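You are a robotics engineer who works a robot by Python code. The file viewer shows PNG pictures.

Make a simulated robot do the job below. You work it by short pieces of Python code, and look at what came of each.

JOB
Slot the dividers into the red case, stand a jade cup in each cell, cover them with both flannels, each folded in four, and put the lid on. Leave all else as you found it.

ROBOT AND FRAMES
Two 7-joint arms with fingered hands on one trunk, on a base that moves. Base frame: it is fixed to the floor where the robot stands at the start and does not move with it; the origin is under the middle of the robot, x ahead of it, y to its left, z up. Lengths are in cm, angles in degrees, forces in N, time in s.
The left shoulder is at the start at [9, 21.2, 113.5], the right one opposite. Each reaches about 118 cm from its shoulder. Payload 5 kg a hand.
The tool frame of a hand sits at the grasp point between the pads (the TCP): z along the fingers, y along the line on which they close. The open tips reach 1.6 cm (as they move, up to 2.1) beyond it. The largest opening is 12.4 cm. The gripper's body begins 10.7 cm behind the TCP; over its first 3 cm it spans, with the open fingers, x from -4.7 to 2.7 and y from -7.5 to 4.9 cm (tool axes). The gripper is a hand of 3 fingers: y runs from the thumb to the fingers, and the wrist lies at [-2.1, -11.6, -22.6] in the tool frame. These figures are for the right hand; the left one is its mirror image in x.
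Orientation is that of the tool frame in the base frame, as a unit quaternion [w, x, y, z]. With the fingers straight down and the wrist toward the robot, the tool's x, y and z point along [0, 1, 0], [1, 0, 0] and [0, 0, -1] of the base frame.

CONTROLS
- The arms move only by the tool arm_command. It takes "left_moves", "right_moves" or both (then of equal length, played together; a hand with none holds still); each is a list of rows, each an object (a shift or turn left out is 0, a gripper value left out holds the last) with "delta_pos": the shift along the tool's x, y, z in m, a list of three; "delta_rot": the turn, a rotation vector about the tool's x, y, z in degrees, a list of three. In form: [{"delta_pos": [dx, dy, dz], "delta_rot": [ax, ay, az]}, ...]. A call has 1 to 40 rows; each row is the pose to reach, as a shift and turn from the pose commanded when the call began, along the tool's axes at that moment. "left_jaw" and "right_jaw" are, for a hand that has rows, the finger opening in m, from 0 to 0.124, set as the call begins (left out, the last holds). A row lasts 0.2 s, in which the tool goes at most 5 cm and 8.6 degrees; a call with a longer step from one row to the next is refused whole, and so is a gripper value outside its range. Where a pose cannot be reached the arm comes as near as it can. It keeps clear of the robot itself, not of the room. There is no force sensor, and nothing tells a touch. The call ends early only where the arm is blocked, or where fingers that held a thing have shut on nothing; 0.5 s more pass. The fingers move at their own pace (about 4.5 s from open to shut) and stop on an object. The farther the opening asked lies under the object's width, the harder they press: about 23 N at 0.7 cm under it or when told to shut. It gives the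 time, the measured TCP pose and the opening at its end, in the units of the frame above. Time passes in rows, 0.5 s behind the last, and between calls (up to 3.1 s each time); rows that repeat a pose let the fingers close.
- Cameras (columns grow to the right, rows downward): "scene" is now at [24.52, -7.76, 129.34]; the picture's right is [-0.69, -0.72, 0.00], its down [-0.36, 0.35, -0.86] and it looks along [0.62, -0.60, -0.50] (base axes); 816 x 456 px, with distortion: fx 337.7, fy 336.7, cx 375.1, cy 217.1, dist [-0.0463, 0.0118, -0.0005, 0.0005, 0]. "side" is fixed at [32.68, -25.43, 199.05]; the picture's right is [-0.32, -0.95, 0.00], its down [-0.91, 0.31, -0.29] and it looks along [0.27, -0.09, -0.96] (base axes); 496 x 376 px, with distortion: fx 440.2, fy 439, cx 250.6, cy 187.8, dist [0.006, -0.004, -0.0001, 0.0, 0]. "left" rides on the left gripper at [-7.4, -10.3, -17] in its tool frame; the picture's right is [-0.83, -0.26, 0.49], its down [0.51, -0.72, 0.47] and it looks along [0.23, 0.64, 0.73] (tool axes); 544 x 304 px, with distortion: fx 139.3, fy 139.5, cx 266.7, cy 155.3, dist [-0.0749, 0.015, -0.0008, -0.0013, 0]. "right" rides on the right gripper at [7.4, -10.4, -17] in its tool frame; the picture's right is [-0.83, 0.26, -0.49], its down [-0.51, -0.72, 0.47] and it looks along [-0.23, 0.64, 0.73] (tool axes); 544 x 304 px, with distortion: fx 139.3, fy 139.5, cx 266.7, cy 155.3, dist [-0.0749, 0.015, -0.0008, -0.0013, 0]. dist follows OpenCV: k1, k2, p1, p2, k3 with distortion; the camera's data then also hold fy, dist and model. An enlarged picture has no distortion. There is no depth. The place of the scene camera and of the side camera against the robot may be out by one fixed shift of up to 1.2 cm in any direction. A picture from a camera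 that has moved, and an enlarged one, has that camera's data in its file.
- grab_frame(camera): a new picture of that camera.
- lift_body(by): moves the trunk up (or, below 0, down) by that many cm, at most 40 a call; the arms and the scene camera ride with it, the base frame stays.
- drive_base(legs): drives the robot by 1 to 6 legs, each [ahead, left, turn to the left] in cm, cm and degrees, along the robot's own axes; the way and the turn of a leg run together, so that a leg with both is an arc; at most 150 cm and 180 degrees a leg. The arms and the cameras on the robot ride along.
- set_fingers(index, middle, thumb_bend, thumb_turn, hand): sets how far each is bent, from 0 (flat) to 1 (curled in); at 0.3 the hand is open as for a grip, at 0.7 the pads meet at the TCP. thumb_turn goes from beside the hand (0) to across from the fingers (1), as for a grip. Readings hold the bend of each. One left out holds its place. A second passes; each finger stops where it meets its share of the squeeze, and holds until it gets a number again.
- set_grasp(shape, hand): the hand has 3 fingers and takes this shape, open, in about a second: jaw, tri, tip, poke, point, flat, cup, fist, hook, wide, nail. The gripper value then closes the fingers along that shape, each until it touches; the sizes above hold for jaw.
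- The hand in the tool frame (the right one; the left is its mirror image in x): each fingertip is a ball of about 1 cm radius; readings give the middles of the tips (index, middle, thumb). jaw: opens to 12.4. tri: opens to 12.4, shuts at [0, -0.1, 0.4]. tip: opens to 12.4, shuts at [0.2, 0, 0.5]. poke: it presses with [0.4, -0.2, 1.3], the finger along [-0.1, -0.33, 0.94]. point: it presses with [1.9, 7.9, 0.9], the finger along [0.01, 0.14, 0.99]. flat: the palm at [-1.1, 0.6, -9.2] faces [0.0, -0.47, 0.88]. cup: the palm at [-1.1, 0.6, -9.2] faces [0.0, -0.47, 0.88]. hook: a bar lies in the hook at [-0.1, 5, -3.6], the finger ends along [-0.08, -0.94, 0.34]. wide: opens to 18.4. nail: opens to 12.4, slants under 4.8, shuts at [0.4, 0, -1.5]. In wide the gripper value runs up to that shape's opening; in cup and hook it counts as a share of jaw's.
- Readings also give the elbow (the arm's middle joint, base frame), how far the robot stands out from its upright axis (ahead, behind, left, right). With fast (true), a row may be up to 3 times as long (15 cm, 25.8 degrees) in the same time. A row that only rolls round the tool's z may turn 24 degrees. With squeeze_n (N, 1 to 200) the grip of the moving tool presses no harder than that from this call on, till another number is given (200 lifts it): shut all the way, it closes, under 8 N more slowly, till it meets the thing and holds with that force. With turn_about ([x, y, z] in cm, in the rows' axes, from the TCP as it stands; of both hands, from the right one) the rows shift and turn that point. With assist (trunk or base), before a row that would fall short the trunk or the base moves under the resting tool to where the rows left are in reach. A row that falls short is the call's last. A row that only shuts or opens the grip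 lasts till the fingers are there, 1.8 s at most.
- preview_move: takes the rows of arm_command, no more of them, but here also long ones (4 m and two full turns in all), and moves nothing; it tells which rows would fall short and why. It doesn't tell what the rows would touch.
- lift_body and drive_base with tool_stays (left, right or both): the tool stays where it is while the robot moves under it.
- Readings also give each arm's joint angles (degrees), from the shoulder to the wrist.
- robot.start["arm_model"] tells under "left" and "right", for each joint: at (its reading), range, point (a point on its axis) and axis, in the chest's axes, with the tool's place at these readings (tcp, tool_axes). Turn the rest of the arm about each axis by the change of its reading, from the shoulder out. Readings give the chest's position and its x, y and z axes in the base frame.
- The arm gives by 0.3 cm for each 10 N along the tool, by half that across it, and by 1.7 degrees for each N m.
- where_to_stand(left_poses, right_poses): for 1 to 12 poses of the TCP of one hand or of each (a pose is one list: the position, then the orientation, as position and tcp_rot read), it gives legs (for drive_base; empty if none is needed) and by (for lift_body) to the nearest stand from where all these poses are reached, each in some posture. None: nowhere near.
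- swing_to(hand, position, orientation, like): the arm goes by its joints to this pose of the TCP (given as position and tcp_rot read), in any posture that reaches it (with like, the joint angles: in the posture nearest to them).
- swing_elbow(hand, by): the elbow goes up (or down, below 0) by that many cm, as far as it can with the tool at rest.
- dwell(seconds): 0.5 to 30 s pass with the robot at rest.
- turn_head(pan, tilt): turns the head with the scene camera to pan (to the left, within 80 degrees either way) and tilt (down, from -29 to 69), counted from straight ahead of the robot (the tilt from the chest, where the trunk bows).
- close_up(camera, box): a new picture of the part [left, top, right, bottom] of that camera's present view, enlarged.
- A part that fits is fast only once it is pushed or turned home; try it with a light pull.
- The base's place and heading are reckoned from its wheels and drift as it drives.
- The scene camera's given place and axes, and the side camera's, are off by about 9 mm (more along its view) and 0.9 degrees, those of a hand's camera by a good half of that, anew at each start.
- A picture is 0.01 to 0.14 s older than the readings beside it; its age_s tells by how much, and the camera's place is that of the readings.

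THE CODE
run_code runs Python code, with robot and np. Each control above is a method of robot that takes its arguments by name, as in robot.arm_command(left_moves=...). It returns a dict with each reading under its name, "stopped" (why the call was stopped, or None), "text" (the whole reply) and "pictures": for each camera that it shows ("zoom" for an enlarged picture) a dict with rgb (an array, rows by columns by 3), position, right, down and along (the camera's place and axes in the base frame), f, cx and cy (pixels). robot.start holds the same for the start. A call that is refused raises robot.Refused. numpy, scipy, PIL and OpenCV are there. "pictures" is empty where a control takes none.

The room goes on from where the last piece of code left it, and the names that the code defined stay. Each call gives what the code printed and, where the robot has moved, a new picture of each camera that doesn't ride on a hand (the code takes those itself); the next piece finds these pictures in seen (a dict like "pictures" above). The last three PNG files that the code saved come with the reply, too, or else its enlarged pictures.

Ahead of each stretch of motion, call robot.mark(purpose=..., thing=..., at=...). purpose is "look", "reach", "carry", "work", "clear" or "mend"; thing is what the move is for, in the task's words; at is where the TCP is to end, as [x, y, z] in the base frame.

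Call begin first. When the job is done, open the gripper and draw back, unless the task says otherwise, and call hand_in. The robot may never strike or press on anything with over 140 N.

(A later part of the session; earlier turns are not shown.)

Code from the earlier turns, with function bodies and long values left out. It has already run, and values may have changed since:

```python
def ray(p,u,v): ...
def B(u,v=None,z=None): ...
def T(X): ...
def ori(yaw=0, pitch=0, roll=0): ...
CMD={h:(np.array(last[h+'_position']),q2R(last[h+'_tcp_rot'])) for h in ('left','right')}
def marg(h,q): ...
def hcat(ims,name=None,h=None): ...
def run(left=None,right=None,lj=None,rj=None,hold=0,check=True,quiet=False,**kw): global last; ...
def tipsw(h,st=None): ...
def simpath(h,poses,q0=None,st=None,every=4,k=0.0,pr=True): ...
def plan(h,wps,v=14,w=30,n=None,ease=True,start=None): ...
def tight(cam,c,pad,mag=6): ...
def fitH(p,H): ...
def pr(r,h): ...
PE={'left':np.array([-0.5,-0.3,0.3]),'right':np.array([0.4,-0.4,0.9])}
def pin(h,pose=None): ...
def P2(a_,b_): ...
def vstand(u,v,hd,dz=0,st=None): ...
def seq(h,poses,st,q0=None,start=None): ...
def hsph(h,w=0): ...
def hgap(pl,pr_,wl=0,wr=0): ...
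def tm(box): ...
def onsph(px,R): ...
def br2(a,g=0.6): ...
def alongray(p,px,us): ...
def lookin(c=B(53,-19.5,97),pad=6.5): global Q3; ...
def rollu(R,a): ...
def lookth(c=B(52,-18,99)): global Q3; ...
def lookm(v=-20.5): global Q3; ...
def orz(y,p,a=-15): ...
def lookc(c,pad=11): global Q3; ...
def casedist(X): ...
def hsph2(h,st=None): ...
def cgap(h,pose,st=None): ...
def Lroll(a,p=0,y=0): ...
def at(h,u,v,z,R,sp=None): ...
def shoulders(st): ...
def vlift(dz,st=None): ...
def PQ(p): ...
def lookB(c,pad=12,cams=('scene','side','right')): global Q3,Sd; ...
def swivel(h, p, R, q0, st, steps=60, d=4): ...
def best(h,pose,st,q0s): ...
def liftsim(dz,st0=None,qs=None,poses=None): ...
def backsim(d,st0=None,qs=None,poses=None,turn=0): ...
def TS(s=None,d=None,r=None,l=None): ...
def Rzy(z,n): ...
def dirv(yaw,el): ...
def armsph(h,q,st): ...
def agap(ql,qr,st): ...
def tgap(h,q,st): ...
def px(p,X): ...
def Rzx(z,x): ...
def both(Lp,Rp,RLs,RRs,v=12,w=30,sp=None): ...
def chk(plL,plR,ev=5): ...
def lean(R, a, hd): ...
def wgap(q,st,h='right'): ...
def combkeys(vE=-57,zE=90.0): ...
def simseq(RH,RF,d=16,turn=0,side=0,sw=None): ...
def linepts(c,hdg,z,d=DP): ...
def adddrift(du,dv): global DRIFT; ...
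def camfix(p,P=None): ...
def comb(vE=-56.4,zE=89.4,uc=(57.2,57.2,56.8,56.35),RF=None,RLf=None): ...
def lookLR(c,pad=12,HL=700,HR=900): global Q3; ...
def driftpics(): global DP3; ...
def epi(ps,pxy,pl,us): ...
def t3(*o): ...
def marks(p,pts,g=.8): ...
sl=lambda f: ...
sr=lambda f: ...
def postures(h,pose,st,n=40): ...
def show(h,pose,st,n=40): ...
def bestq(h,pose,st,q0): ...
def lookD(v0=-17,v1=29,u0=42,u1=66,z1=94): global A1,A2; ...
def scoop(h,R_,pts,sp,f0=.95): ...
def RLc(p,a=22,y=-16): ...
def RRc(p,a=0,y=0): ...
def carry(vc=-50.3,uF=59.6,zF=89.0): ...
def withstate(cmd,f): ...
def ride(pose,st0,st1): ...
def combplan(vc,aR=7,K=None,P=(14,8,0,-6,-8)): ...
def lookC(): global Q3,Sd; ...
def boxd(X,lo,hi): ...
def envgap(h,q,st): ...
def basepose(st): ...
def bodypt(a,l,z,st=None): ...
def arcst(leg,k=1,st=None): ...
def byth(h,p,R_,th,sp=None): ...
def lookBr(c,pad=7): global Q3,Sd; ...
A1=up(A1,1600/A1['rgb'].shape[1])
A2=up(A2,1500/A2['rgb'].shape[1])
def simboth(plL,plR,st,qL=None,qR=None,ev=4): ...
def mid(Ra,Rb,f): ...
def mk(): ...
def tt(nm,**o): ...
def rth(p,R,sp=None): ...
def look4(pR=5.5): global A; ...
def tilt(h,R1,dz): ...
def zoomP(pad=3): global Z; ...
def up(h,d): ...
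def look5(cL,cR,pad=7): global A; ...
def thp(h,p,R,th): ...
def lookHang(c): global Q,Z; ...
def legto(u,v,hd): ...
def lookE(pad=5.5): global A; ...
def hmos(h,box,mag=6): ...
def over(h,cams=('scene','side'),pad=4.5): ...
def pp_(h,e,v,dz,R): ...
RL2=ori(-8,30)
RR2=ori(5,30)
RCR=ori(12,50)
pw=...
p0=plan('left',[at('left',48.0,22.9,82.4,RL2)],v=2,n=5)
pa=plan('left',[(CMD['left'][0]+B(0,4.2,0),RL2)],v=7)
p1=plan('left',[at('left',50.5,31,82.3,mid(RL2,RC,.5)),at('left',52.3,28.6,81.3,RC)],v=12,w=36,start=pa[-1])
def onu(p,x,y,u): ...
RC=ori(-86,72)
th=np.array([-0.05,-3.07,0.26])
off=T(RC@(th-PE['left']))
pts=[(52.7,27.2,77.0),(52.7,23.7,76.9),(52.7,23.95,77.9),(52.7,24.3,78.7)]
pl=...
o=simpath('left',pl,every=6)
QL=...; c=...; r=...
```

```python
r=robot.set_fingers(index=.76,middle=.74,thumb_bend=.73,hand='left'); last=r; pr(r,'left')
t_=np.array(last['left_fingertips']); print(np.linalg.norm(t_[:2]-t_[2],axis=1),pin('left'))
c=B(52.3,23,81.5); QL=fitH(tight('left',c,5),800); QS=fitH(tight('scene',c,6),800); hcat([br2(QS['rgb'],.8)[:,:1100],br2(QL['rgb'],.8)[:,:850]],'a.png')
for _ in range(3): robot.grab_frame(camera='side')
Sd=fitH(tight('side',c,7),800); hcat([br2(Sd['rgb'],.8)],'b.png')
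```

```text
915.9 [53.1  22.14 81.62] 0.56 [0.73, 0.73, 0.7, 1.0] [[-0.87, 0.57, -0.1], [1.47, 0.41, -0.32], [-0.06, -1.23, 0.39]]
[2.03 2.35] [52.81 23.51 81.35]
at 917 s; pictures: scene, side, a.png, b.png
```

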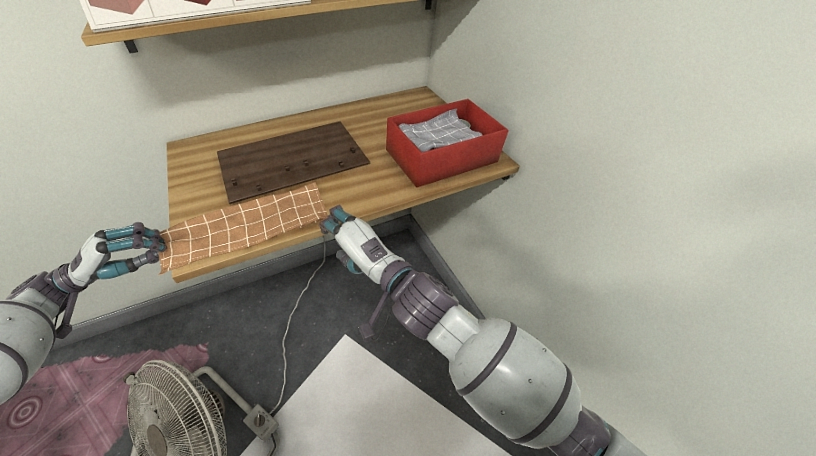

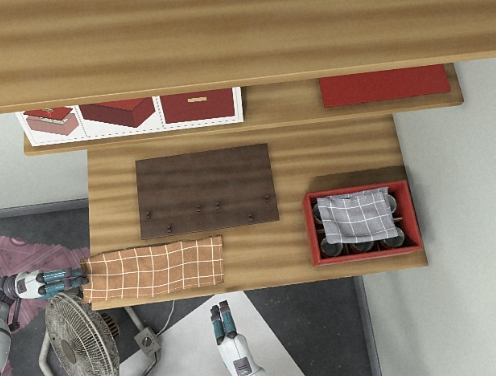

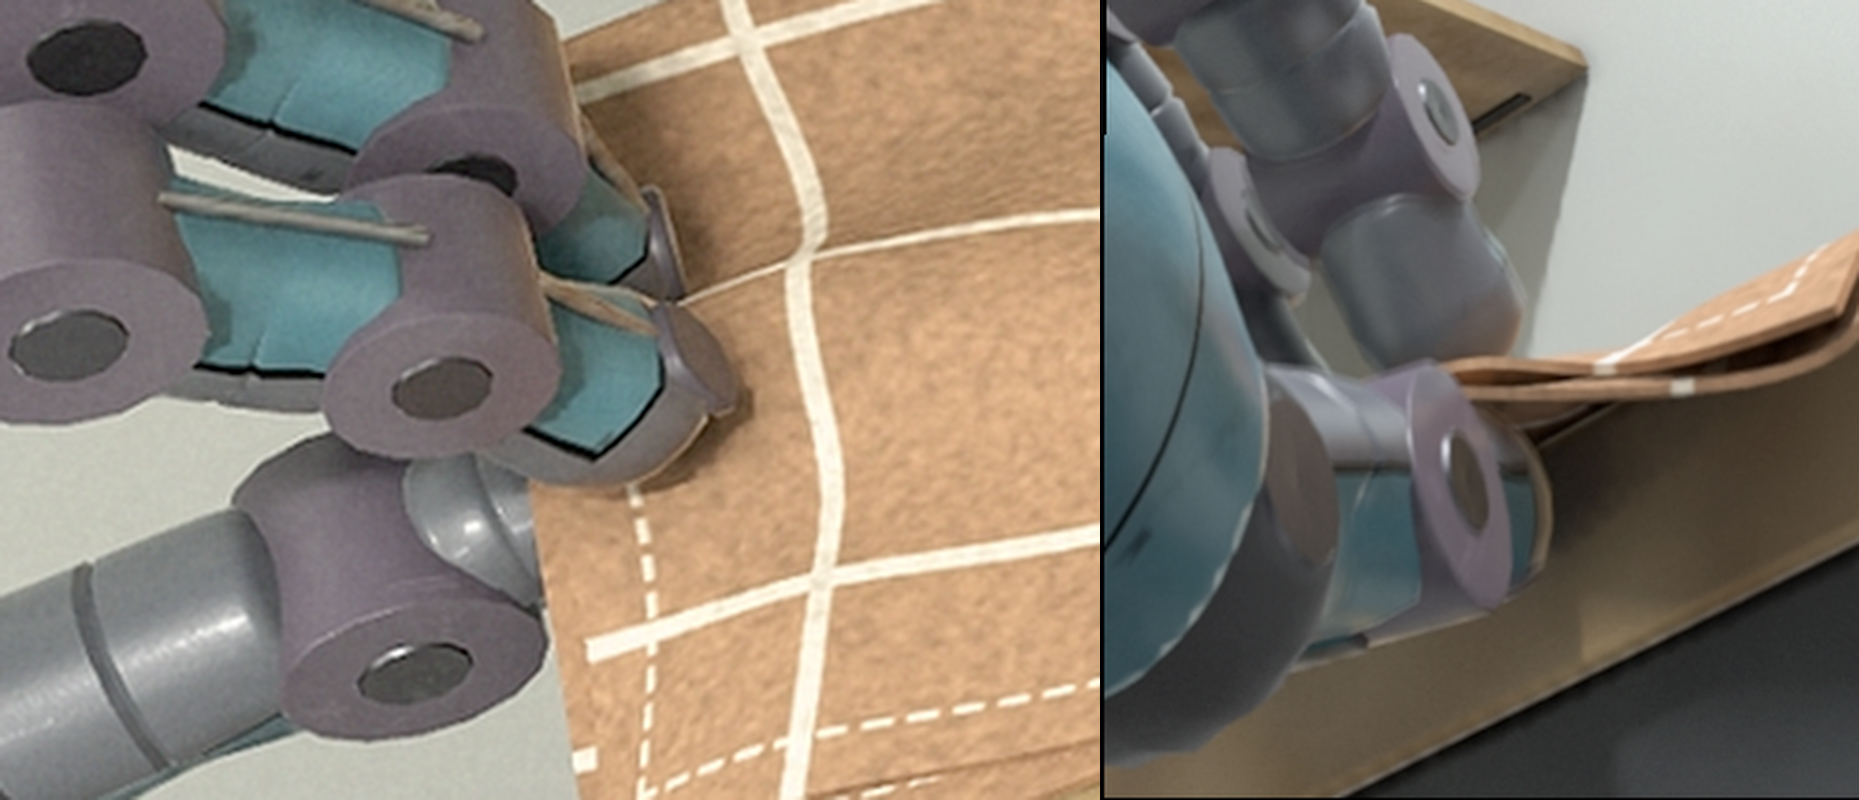

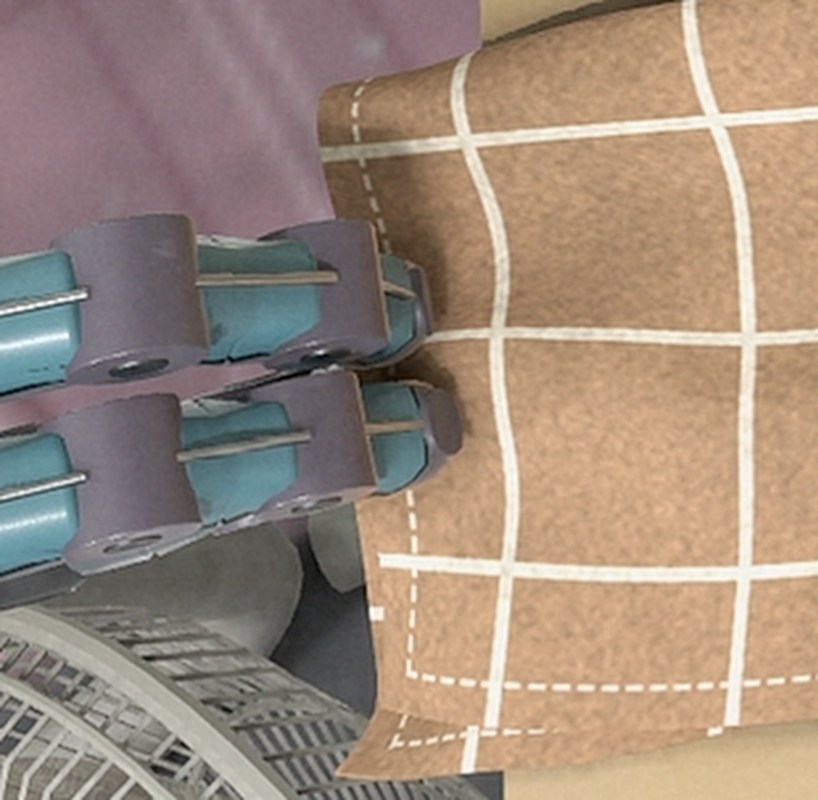

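```python
W=[((52.8,23.1,84),68),((52.8,19.4,88.6),52),((52.9,13.1,92.5),32),((53.05,5.2,93.8),12),((53.2,-2.0,91),-5),((53.3,-6.1,86.6),-15),((53.35,-7.8,83.9),-20)]
pl=plan('left',[at('left',*p,ori(-88,a)) for p,a in W[:-1]]+[at('left',*W[-1][0],ori(-88,W[-1][1]),5)],v=9,w=28)
o=simpath('left',pl,every=6); qr=np.array(last['right_joint angles'],float); g=min(agap(q,qr,last) for q,_ in o); print(g)
if g[0]>2:
    robot.mark(purpose='work',thing='brown flannel, second fold',at=[float(x) for x in pl[-1][0].round(1)])
    r=run(left=pl,hold=1)
    lookD(-17,12,43,62,88)
    c=B(52,-9,82.5); QR=fitH(tight('right',c,8),900); hcat([br2(QR['rgb'],.8)[:,:1900]],'c.png')
```

```text
5 [53. 18. 89.] [ 72  47 -56  65 -21  68  78] m 47 e 0.0 elb [ 13.  55. 104.] wr [54. 43. 93.]
   11 [53.  9. 93.] [ 93  48 -74  80 -48  52 109] m 63 e 0.0 elb [ 18.  54. 113.] wr [ 55.  28. 109.]
   17 [53. -2. 92.] [108  33 -92  78 -70  54 136] m 36 e 0.0 elb [ 26.  42. 121.] wr [ 55.   9. 115.]
   23 [54. -9. 85.] [ 110   17 -101   65  -78   60  144] m 28 e 0.0 elb [ 29.  29. 121.] wr [ 56.  -4. 110.]
   26 [ 54. -10.  84.] [ 110   15 -102   62  -79   61  145] m 27 e 0.0 elb [ 29.  27. 120.] wr [ 56.  -6. 109.]
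(10.4, (14, 17))
t 922.2 None
left T [53.72 -9.58 83.92] err [ 0.15 -0.01 -0.03] 0.4 open 0.49 q [ 109   14 -102   62  -79   61  145] elb [ 29.  27. 120.]
  tips [[-0.82, 0.3, -0.23], [1.41, 0.04, -0.28], [-0.05, -1.52, 0.37]] [0.73, 0.74, 0.7, 1.0]
at 927 s; pictures: scene, side, a.png, b.png, c.png
```

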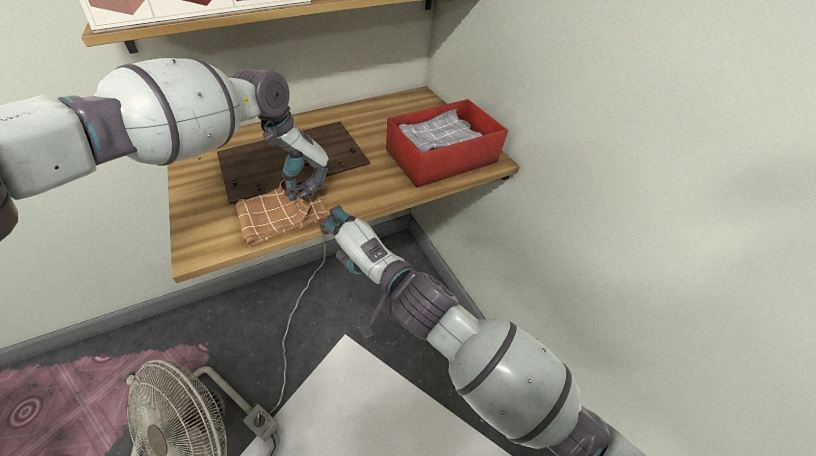

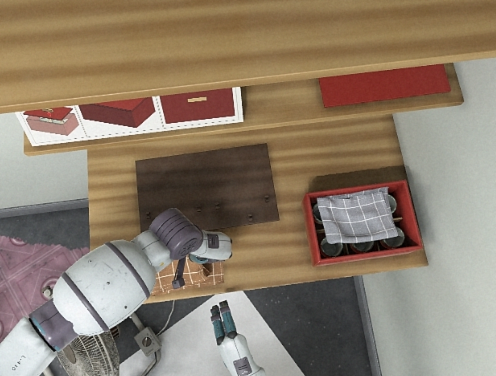

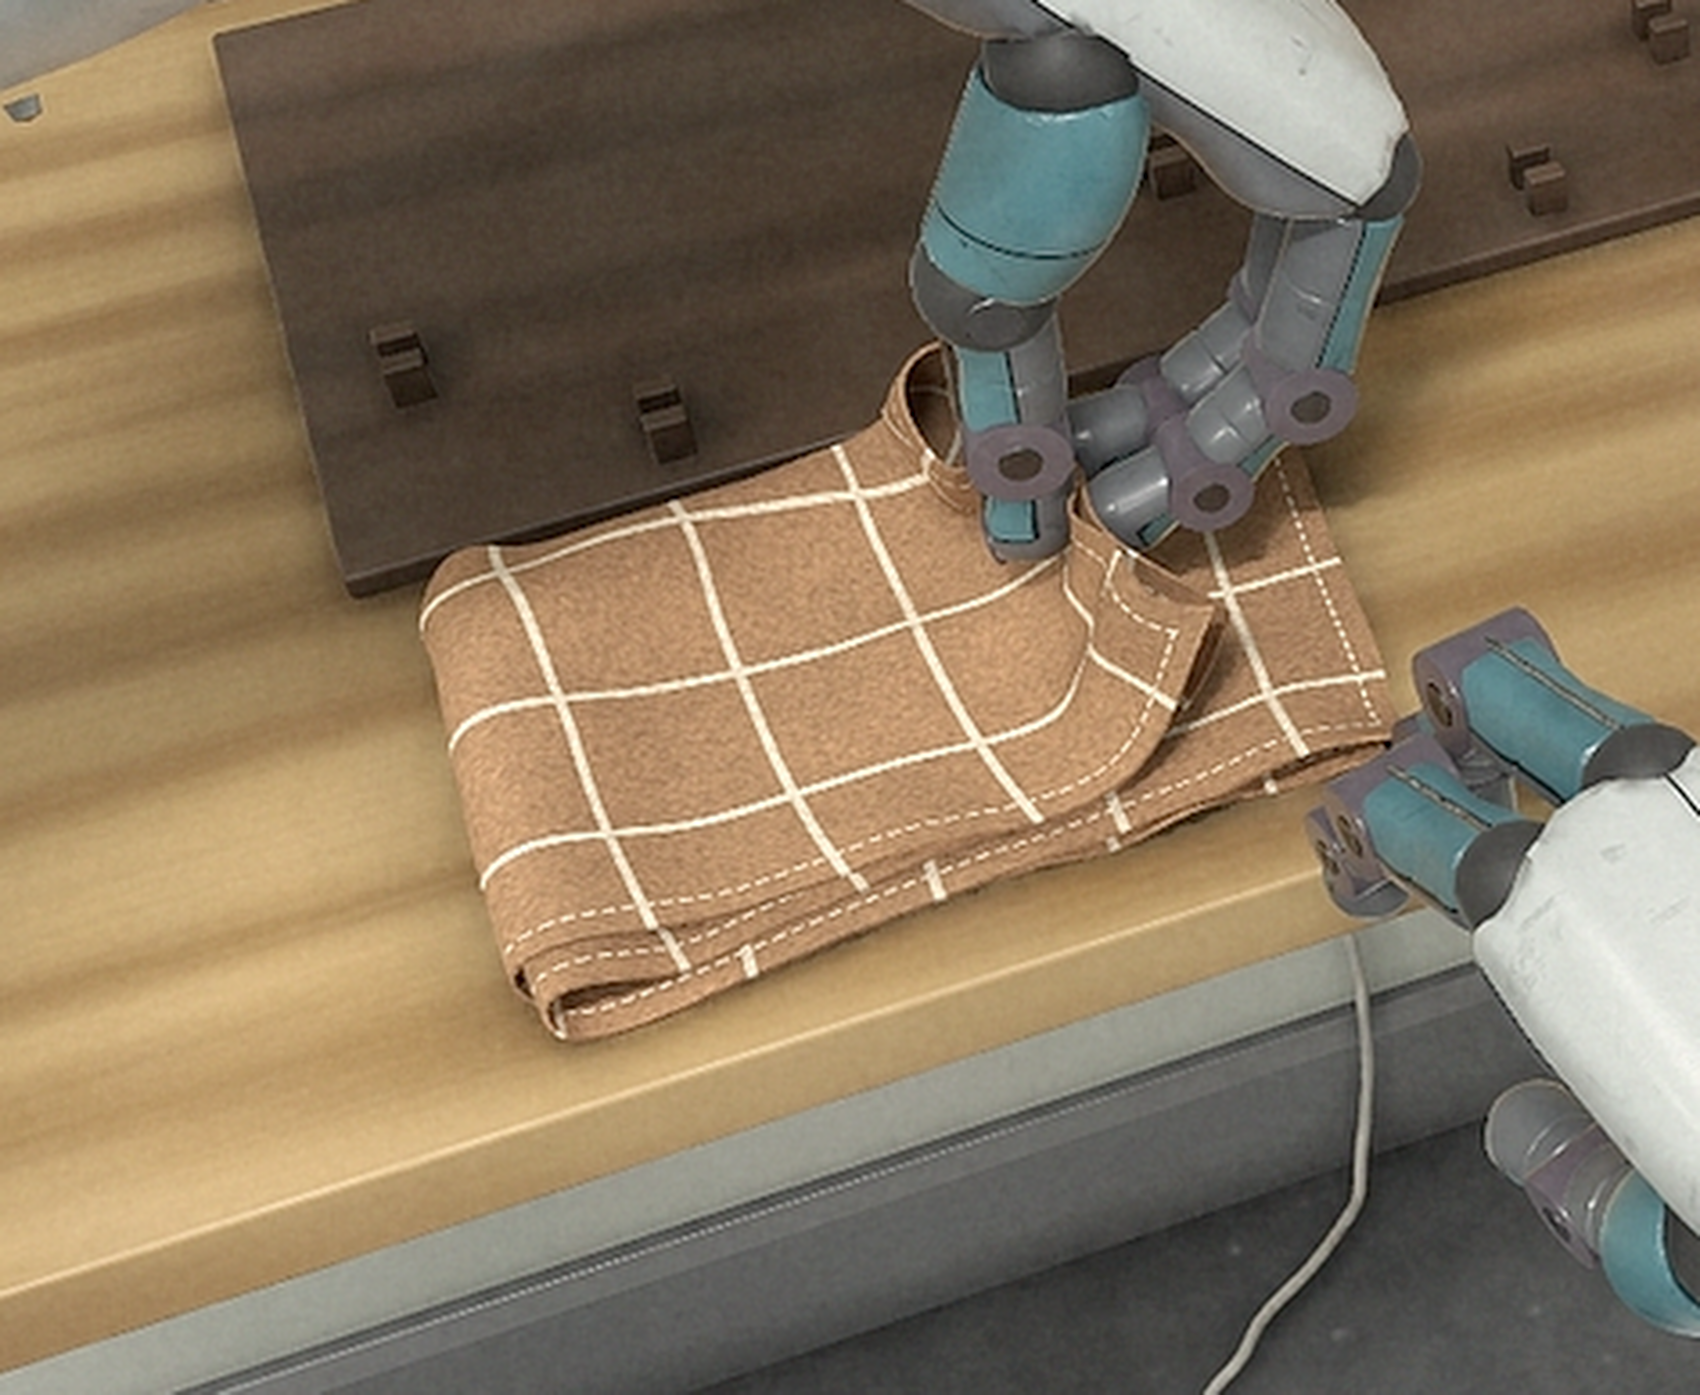

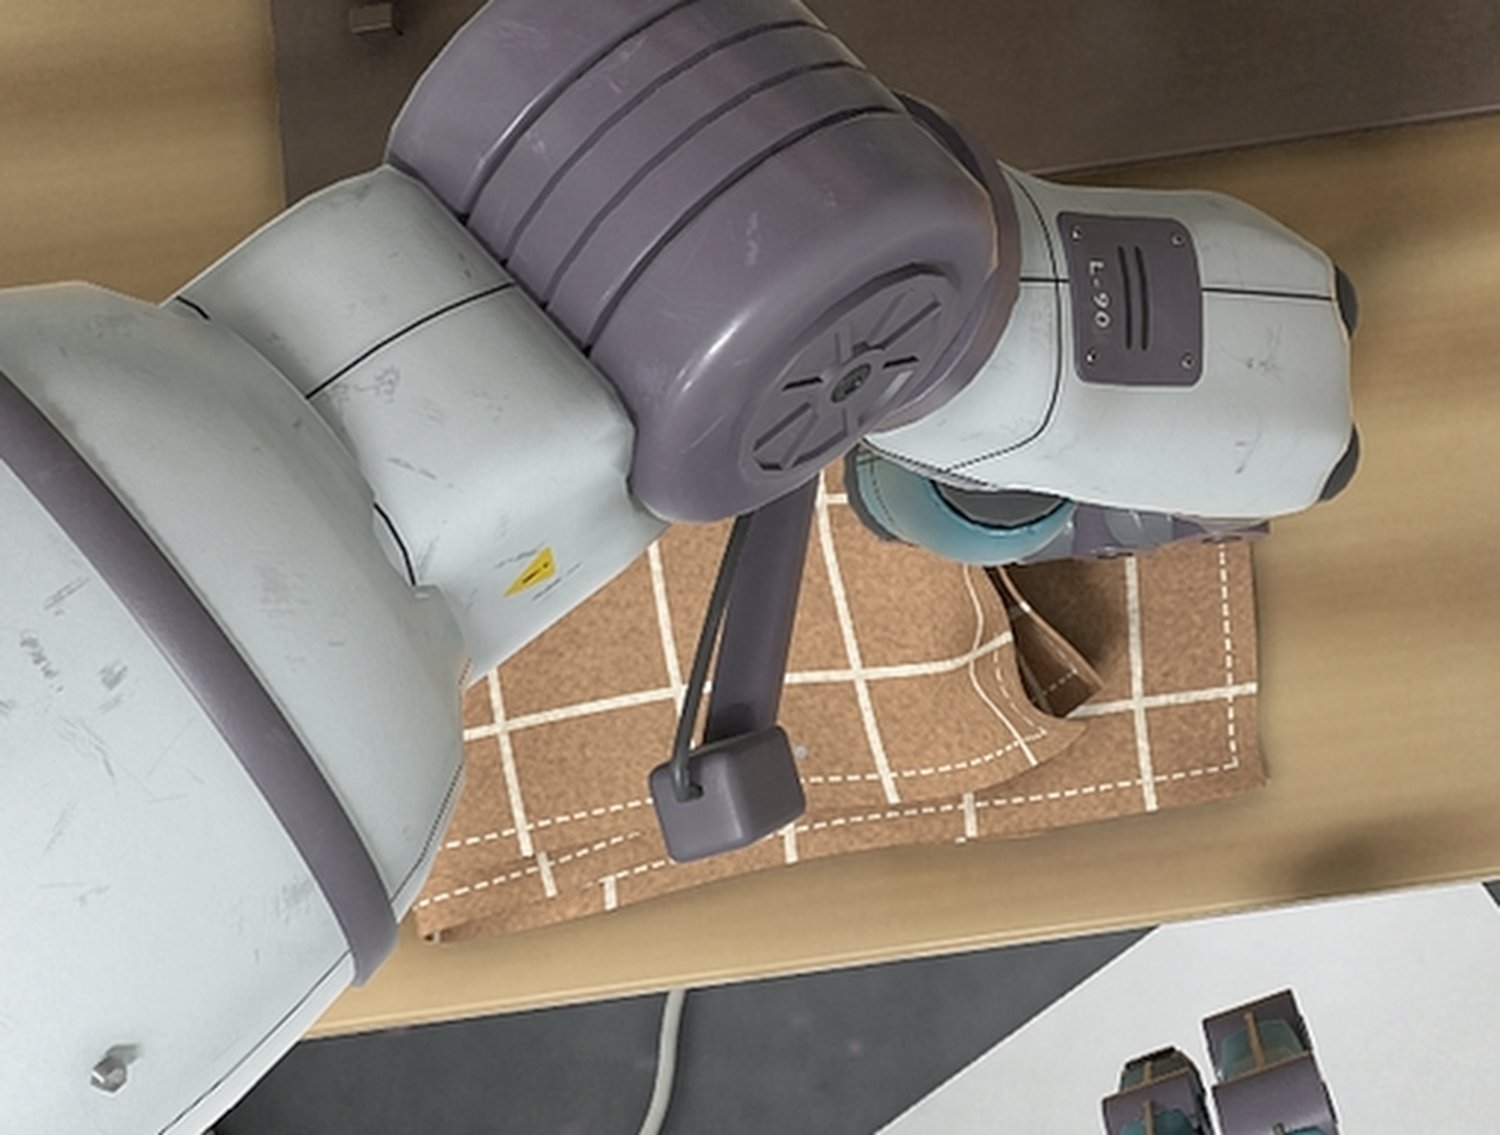

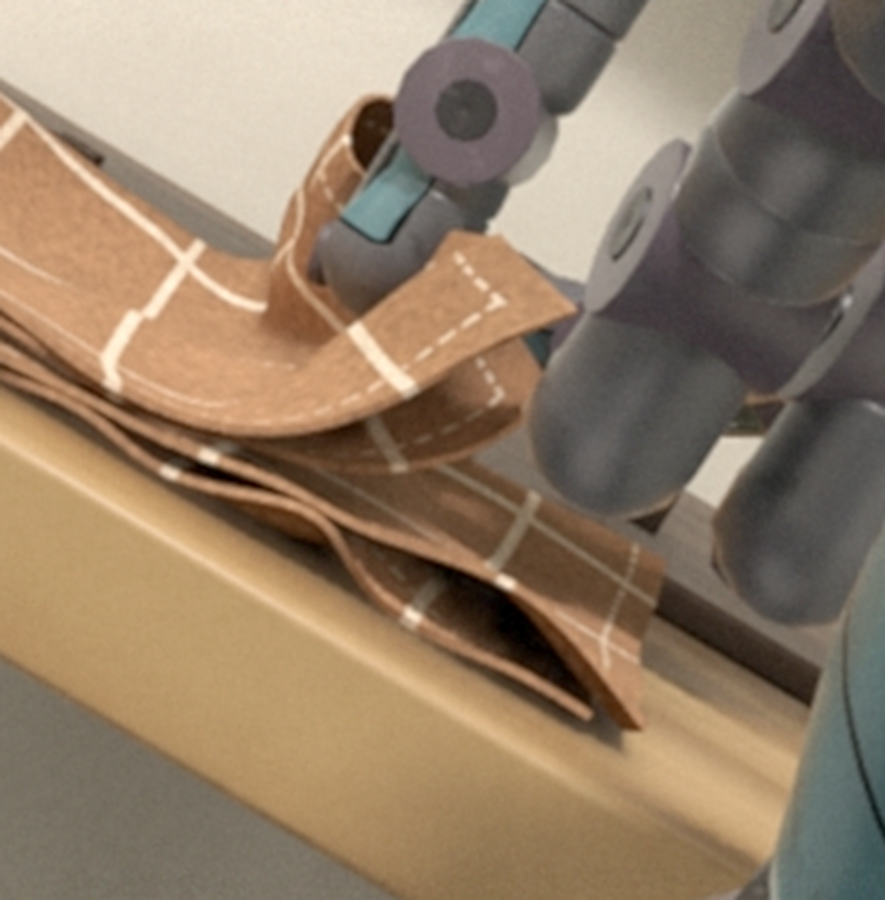

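```python
pl=plan('left',[at('left',53.0,-9.3,83.9,ori(-88,-28)),at('left',52.9,-10.0,83.6,ori(-88,-38))],v=3,w=18)
simpath('left',pl,every=6)
r=run(left=pl)
lookD(-17,12,43,62,88); print(T(tipsw('left')))
c=B(52,-10,82.5); QR=fitH(tight('right',c,8),900); hcat([br2(QR['rgb'],.8)[:,:1900]],'c.png')
```

```text
5 [ 53. -12.  84.] [ 111    3 -108   51  -81   72  147] m 25 e 0.0 elb [ 28.  18. 121.] wr [ 55. -15. 109.]
   7 [ 53. -12.  84.] [ 111    1 -109   48  -81   74  147] m 24 e 0.0 elb [ 28.  16. 121.] wr [ 55. -16. 108.]
t 932.4 None
left T [ 53.28 -11.74  83.48] err [ 0.17  0.04 -0.06] 0.5 open 0.49 q [ 110    1 -108   47  -82   74  147] elb [ 28.  16. 121.]
  tips [[-0.82, 0.3, -0.23], [1.41, 0.04, -0.28], [-0.05, -1.52, 0.37]] [0.73, 0.74, 0.7, 1.0]
[[ 52.28 -10.73  83.52]
 [ 54.5  -10.46  83.71]
 [ 52.98  -8.89  84.16]]
at 936 s; pictures: scene, side, a.png, b.png, c.png
```

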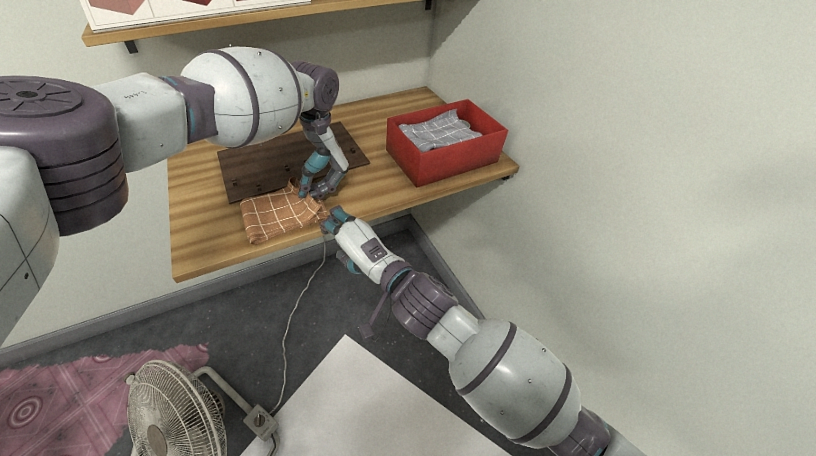

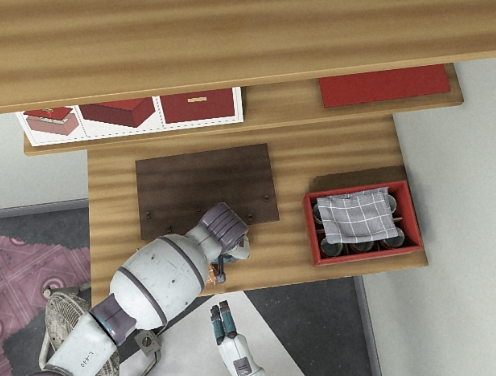

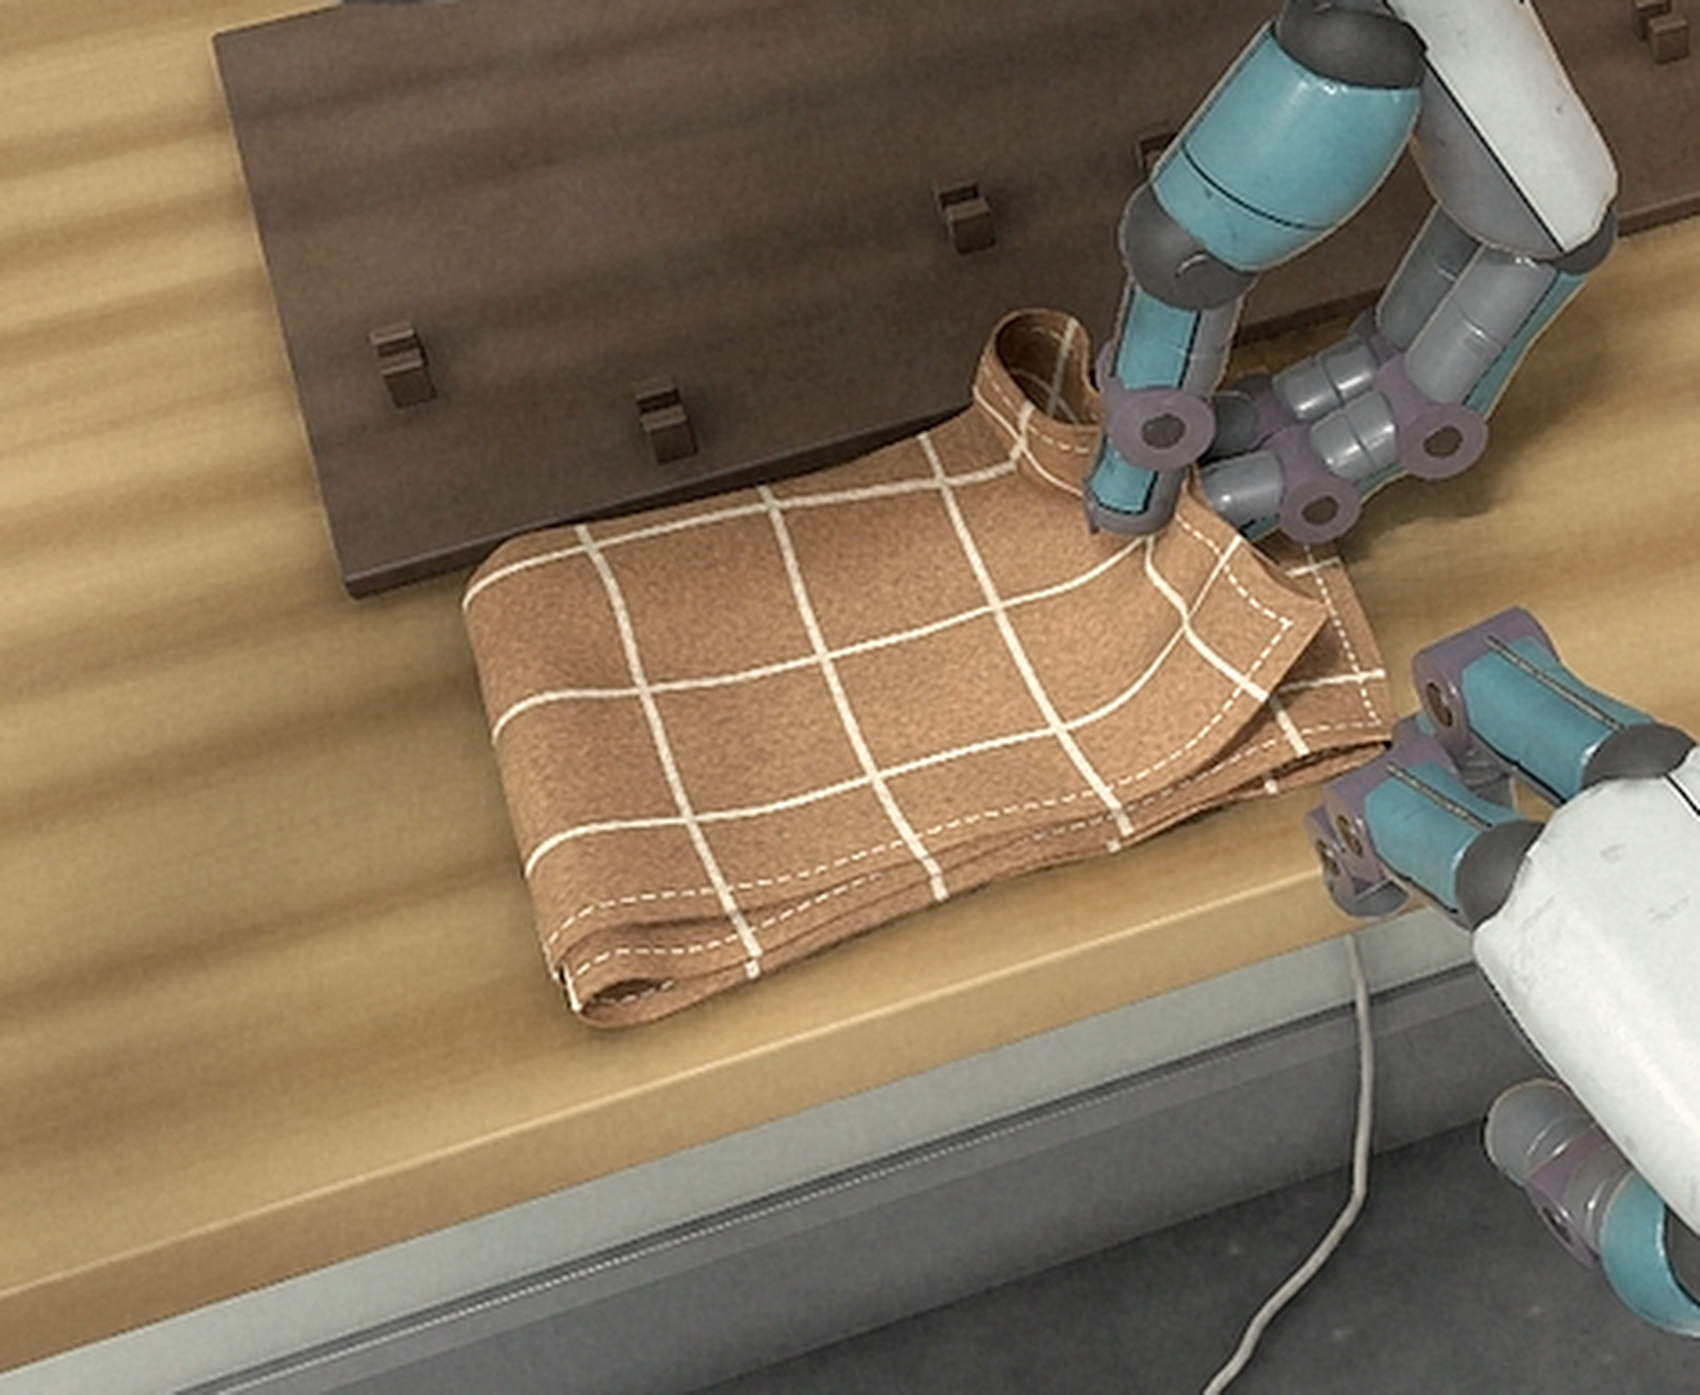

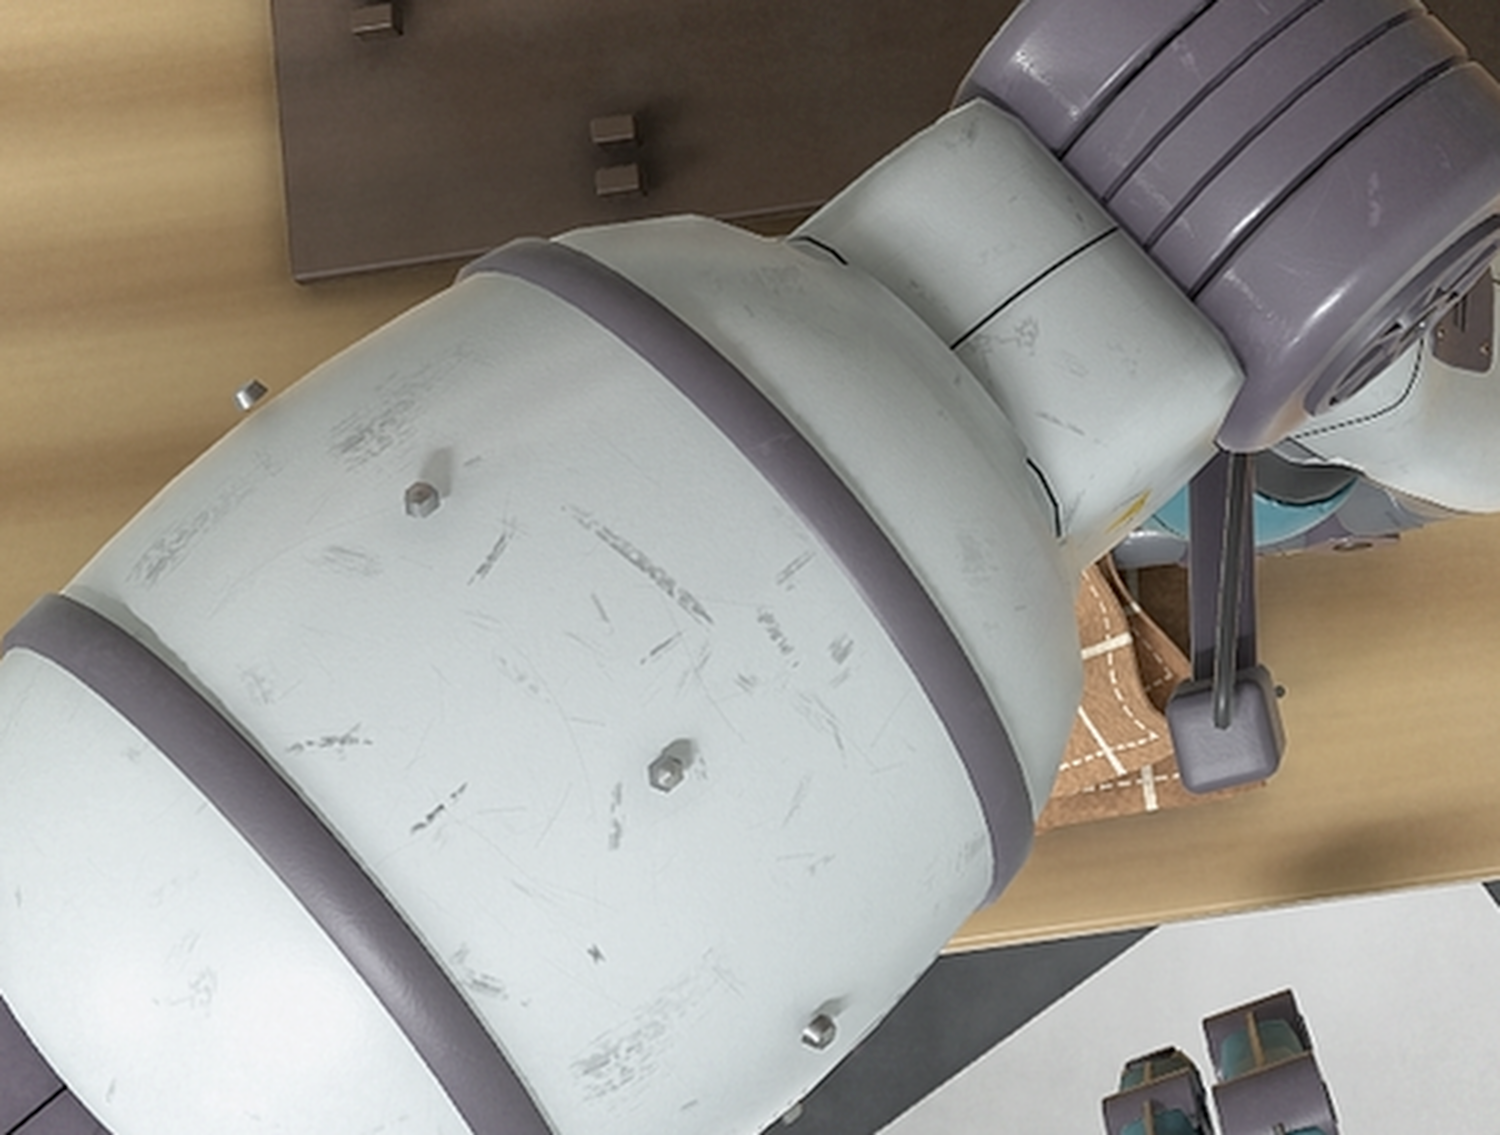

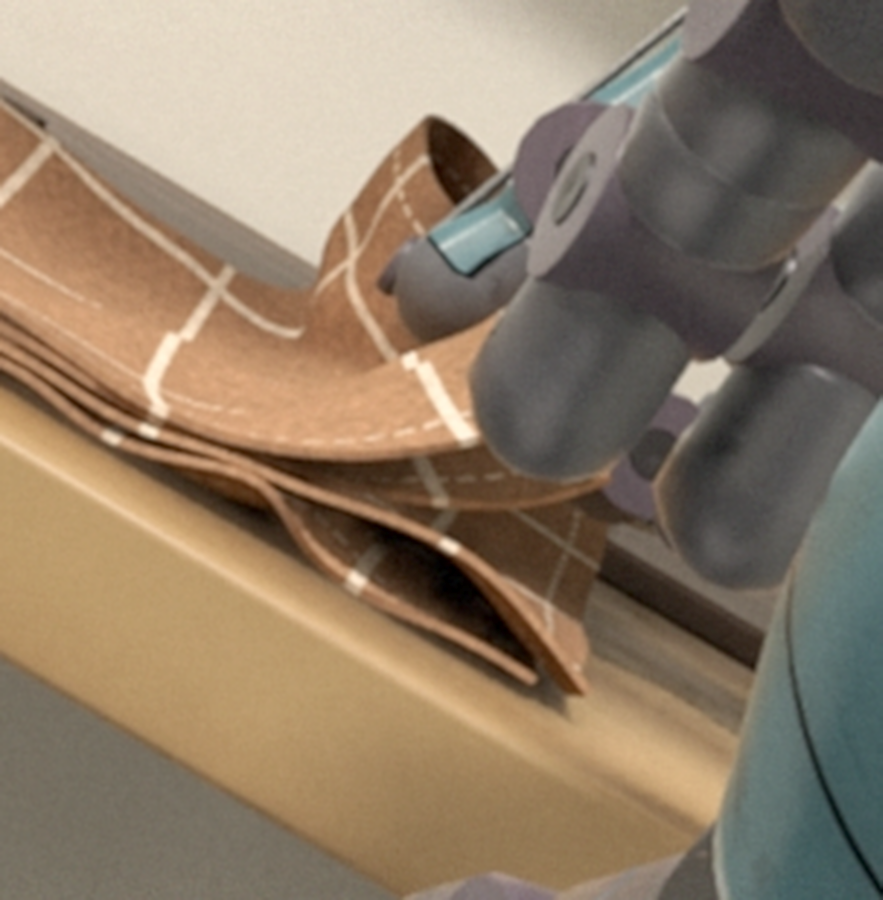

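```python
robot.mark(purpose='clear',thing='brown flannel',at=[float(x) for x in at('left',53.3,-15,88,ori(-88,-14))[0].round(1)])
r=robot.set_fingers(index=.69,middle=.69,thumb_bend=.65,hand='left'); last=r; pr(r,'left')
pl=plan('left',[at('left',53.6,-12.6,83.4,ori(-88,-32)),at('left',54,-15.2,83.7,ori(-88,-22)),at('left',53.6,-15.2,88,ori(-88,-12))],v=5,w=22)
qr=np.array(last['right_joint angles'],float); o=simpath('left',pl,every=6); print(min(agap(q,qr,last) for q,_ in o))
r=run(left=pl)
c=B(52,-4,82); QS=fitH(tight('scene',c,12),900); hcat([br2(QS['rgb'],.8)],'a.png'); QR=fitH(tight('right',B(50,-9,82),8),800); hcat([br2(QR['rgb'],.8)[:,:1900]],'c.png'); QL=fitH(tight('left',c,11),900); hcat([br2(QL['rgb'],.8)[:,:1900]],'b.png')
```

```text
936.9 [ 53.29 -11.76  83.5 ] 1.33 [0.7, 0.69, 0.65, 1.0] [[-0.76, 0.96, 0.31], [1.59, 1.1, 0.5], [-0.09, -1.75, 0.26]]
   5 [ 54. -16.  84.] [ 109    2 -103   47  -79   66  144] m 25 e 0.0 elb [ 28.  17. 120.] wr [ 56. -16. 109.]
   11 [ 54. -17.  88.] [109  11 -97  58 -76  59 144] m 28 e 0.0 elb [ 29.  24. 120.] wr [ 56. -10. 112.]
   12 [ 54. -17.  88.] [109  11 -97  59 -76  59 144] m 28 e 0.0 elb [ 29.  24. 120.] wr [ 56. -10. 113.]
(10.4, (16, 17))
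t 940.2 None
left T [ 54.01 -16.85  88.05] err [ 0.2   0.11 -0.05] 0.1 open 1.52 q [109  11 -97  58 -76  59 143] elb [ 29.  24. 120.]
  tips [[-0.75, 1.18, 0.49], [1.59, 1.1, 0.5], [-0.09, -1.88, 0.35]] [0.7, 0.69, 0.65, 1.0]
at 940 s; pictures: scene, side, a.png, c.png, b.png
```

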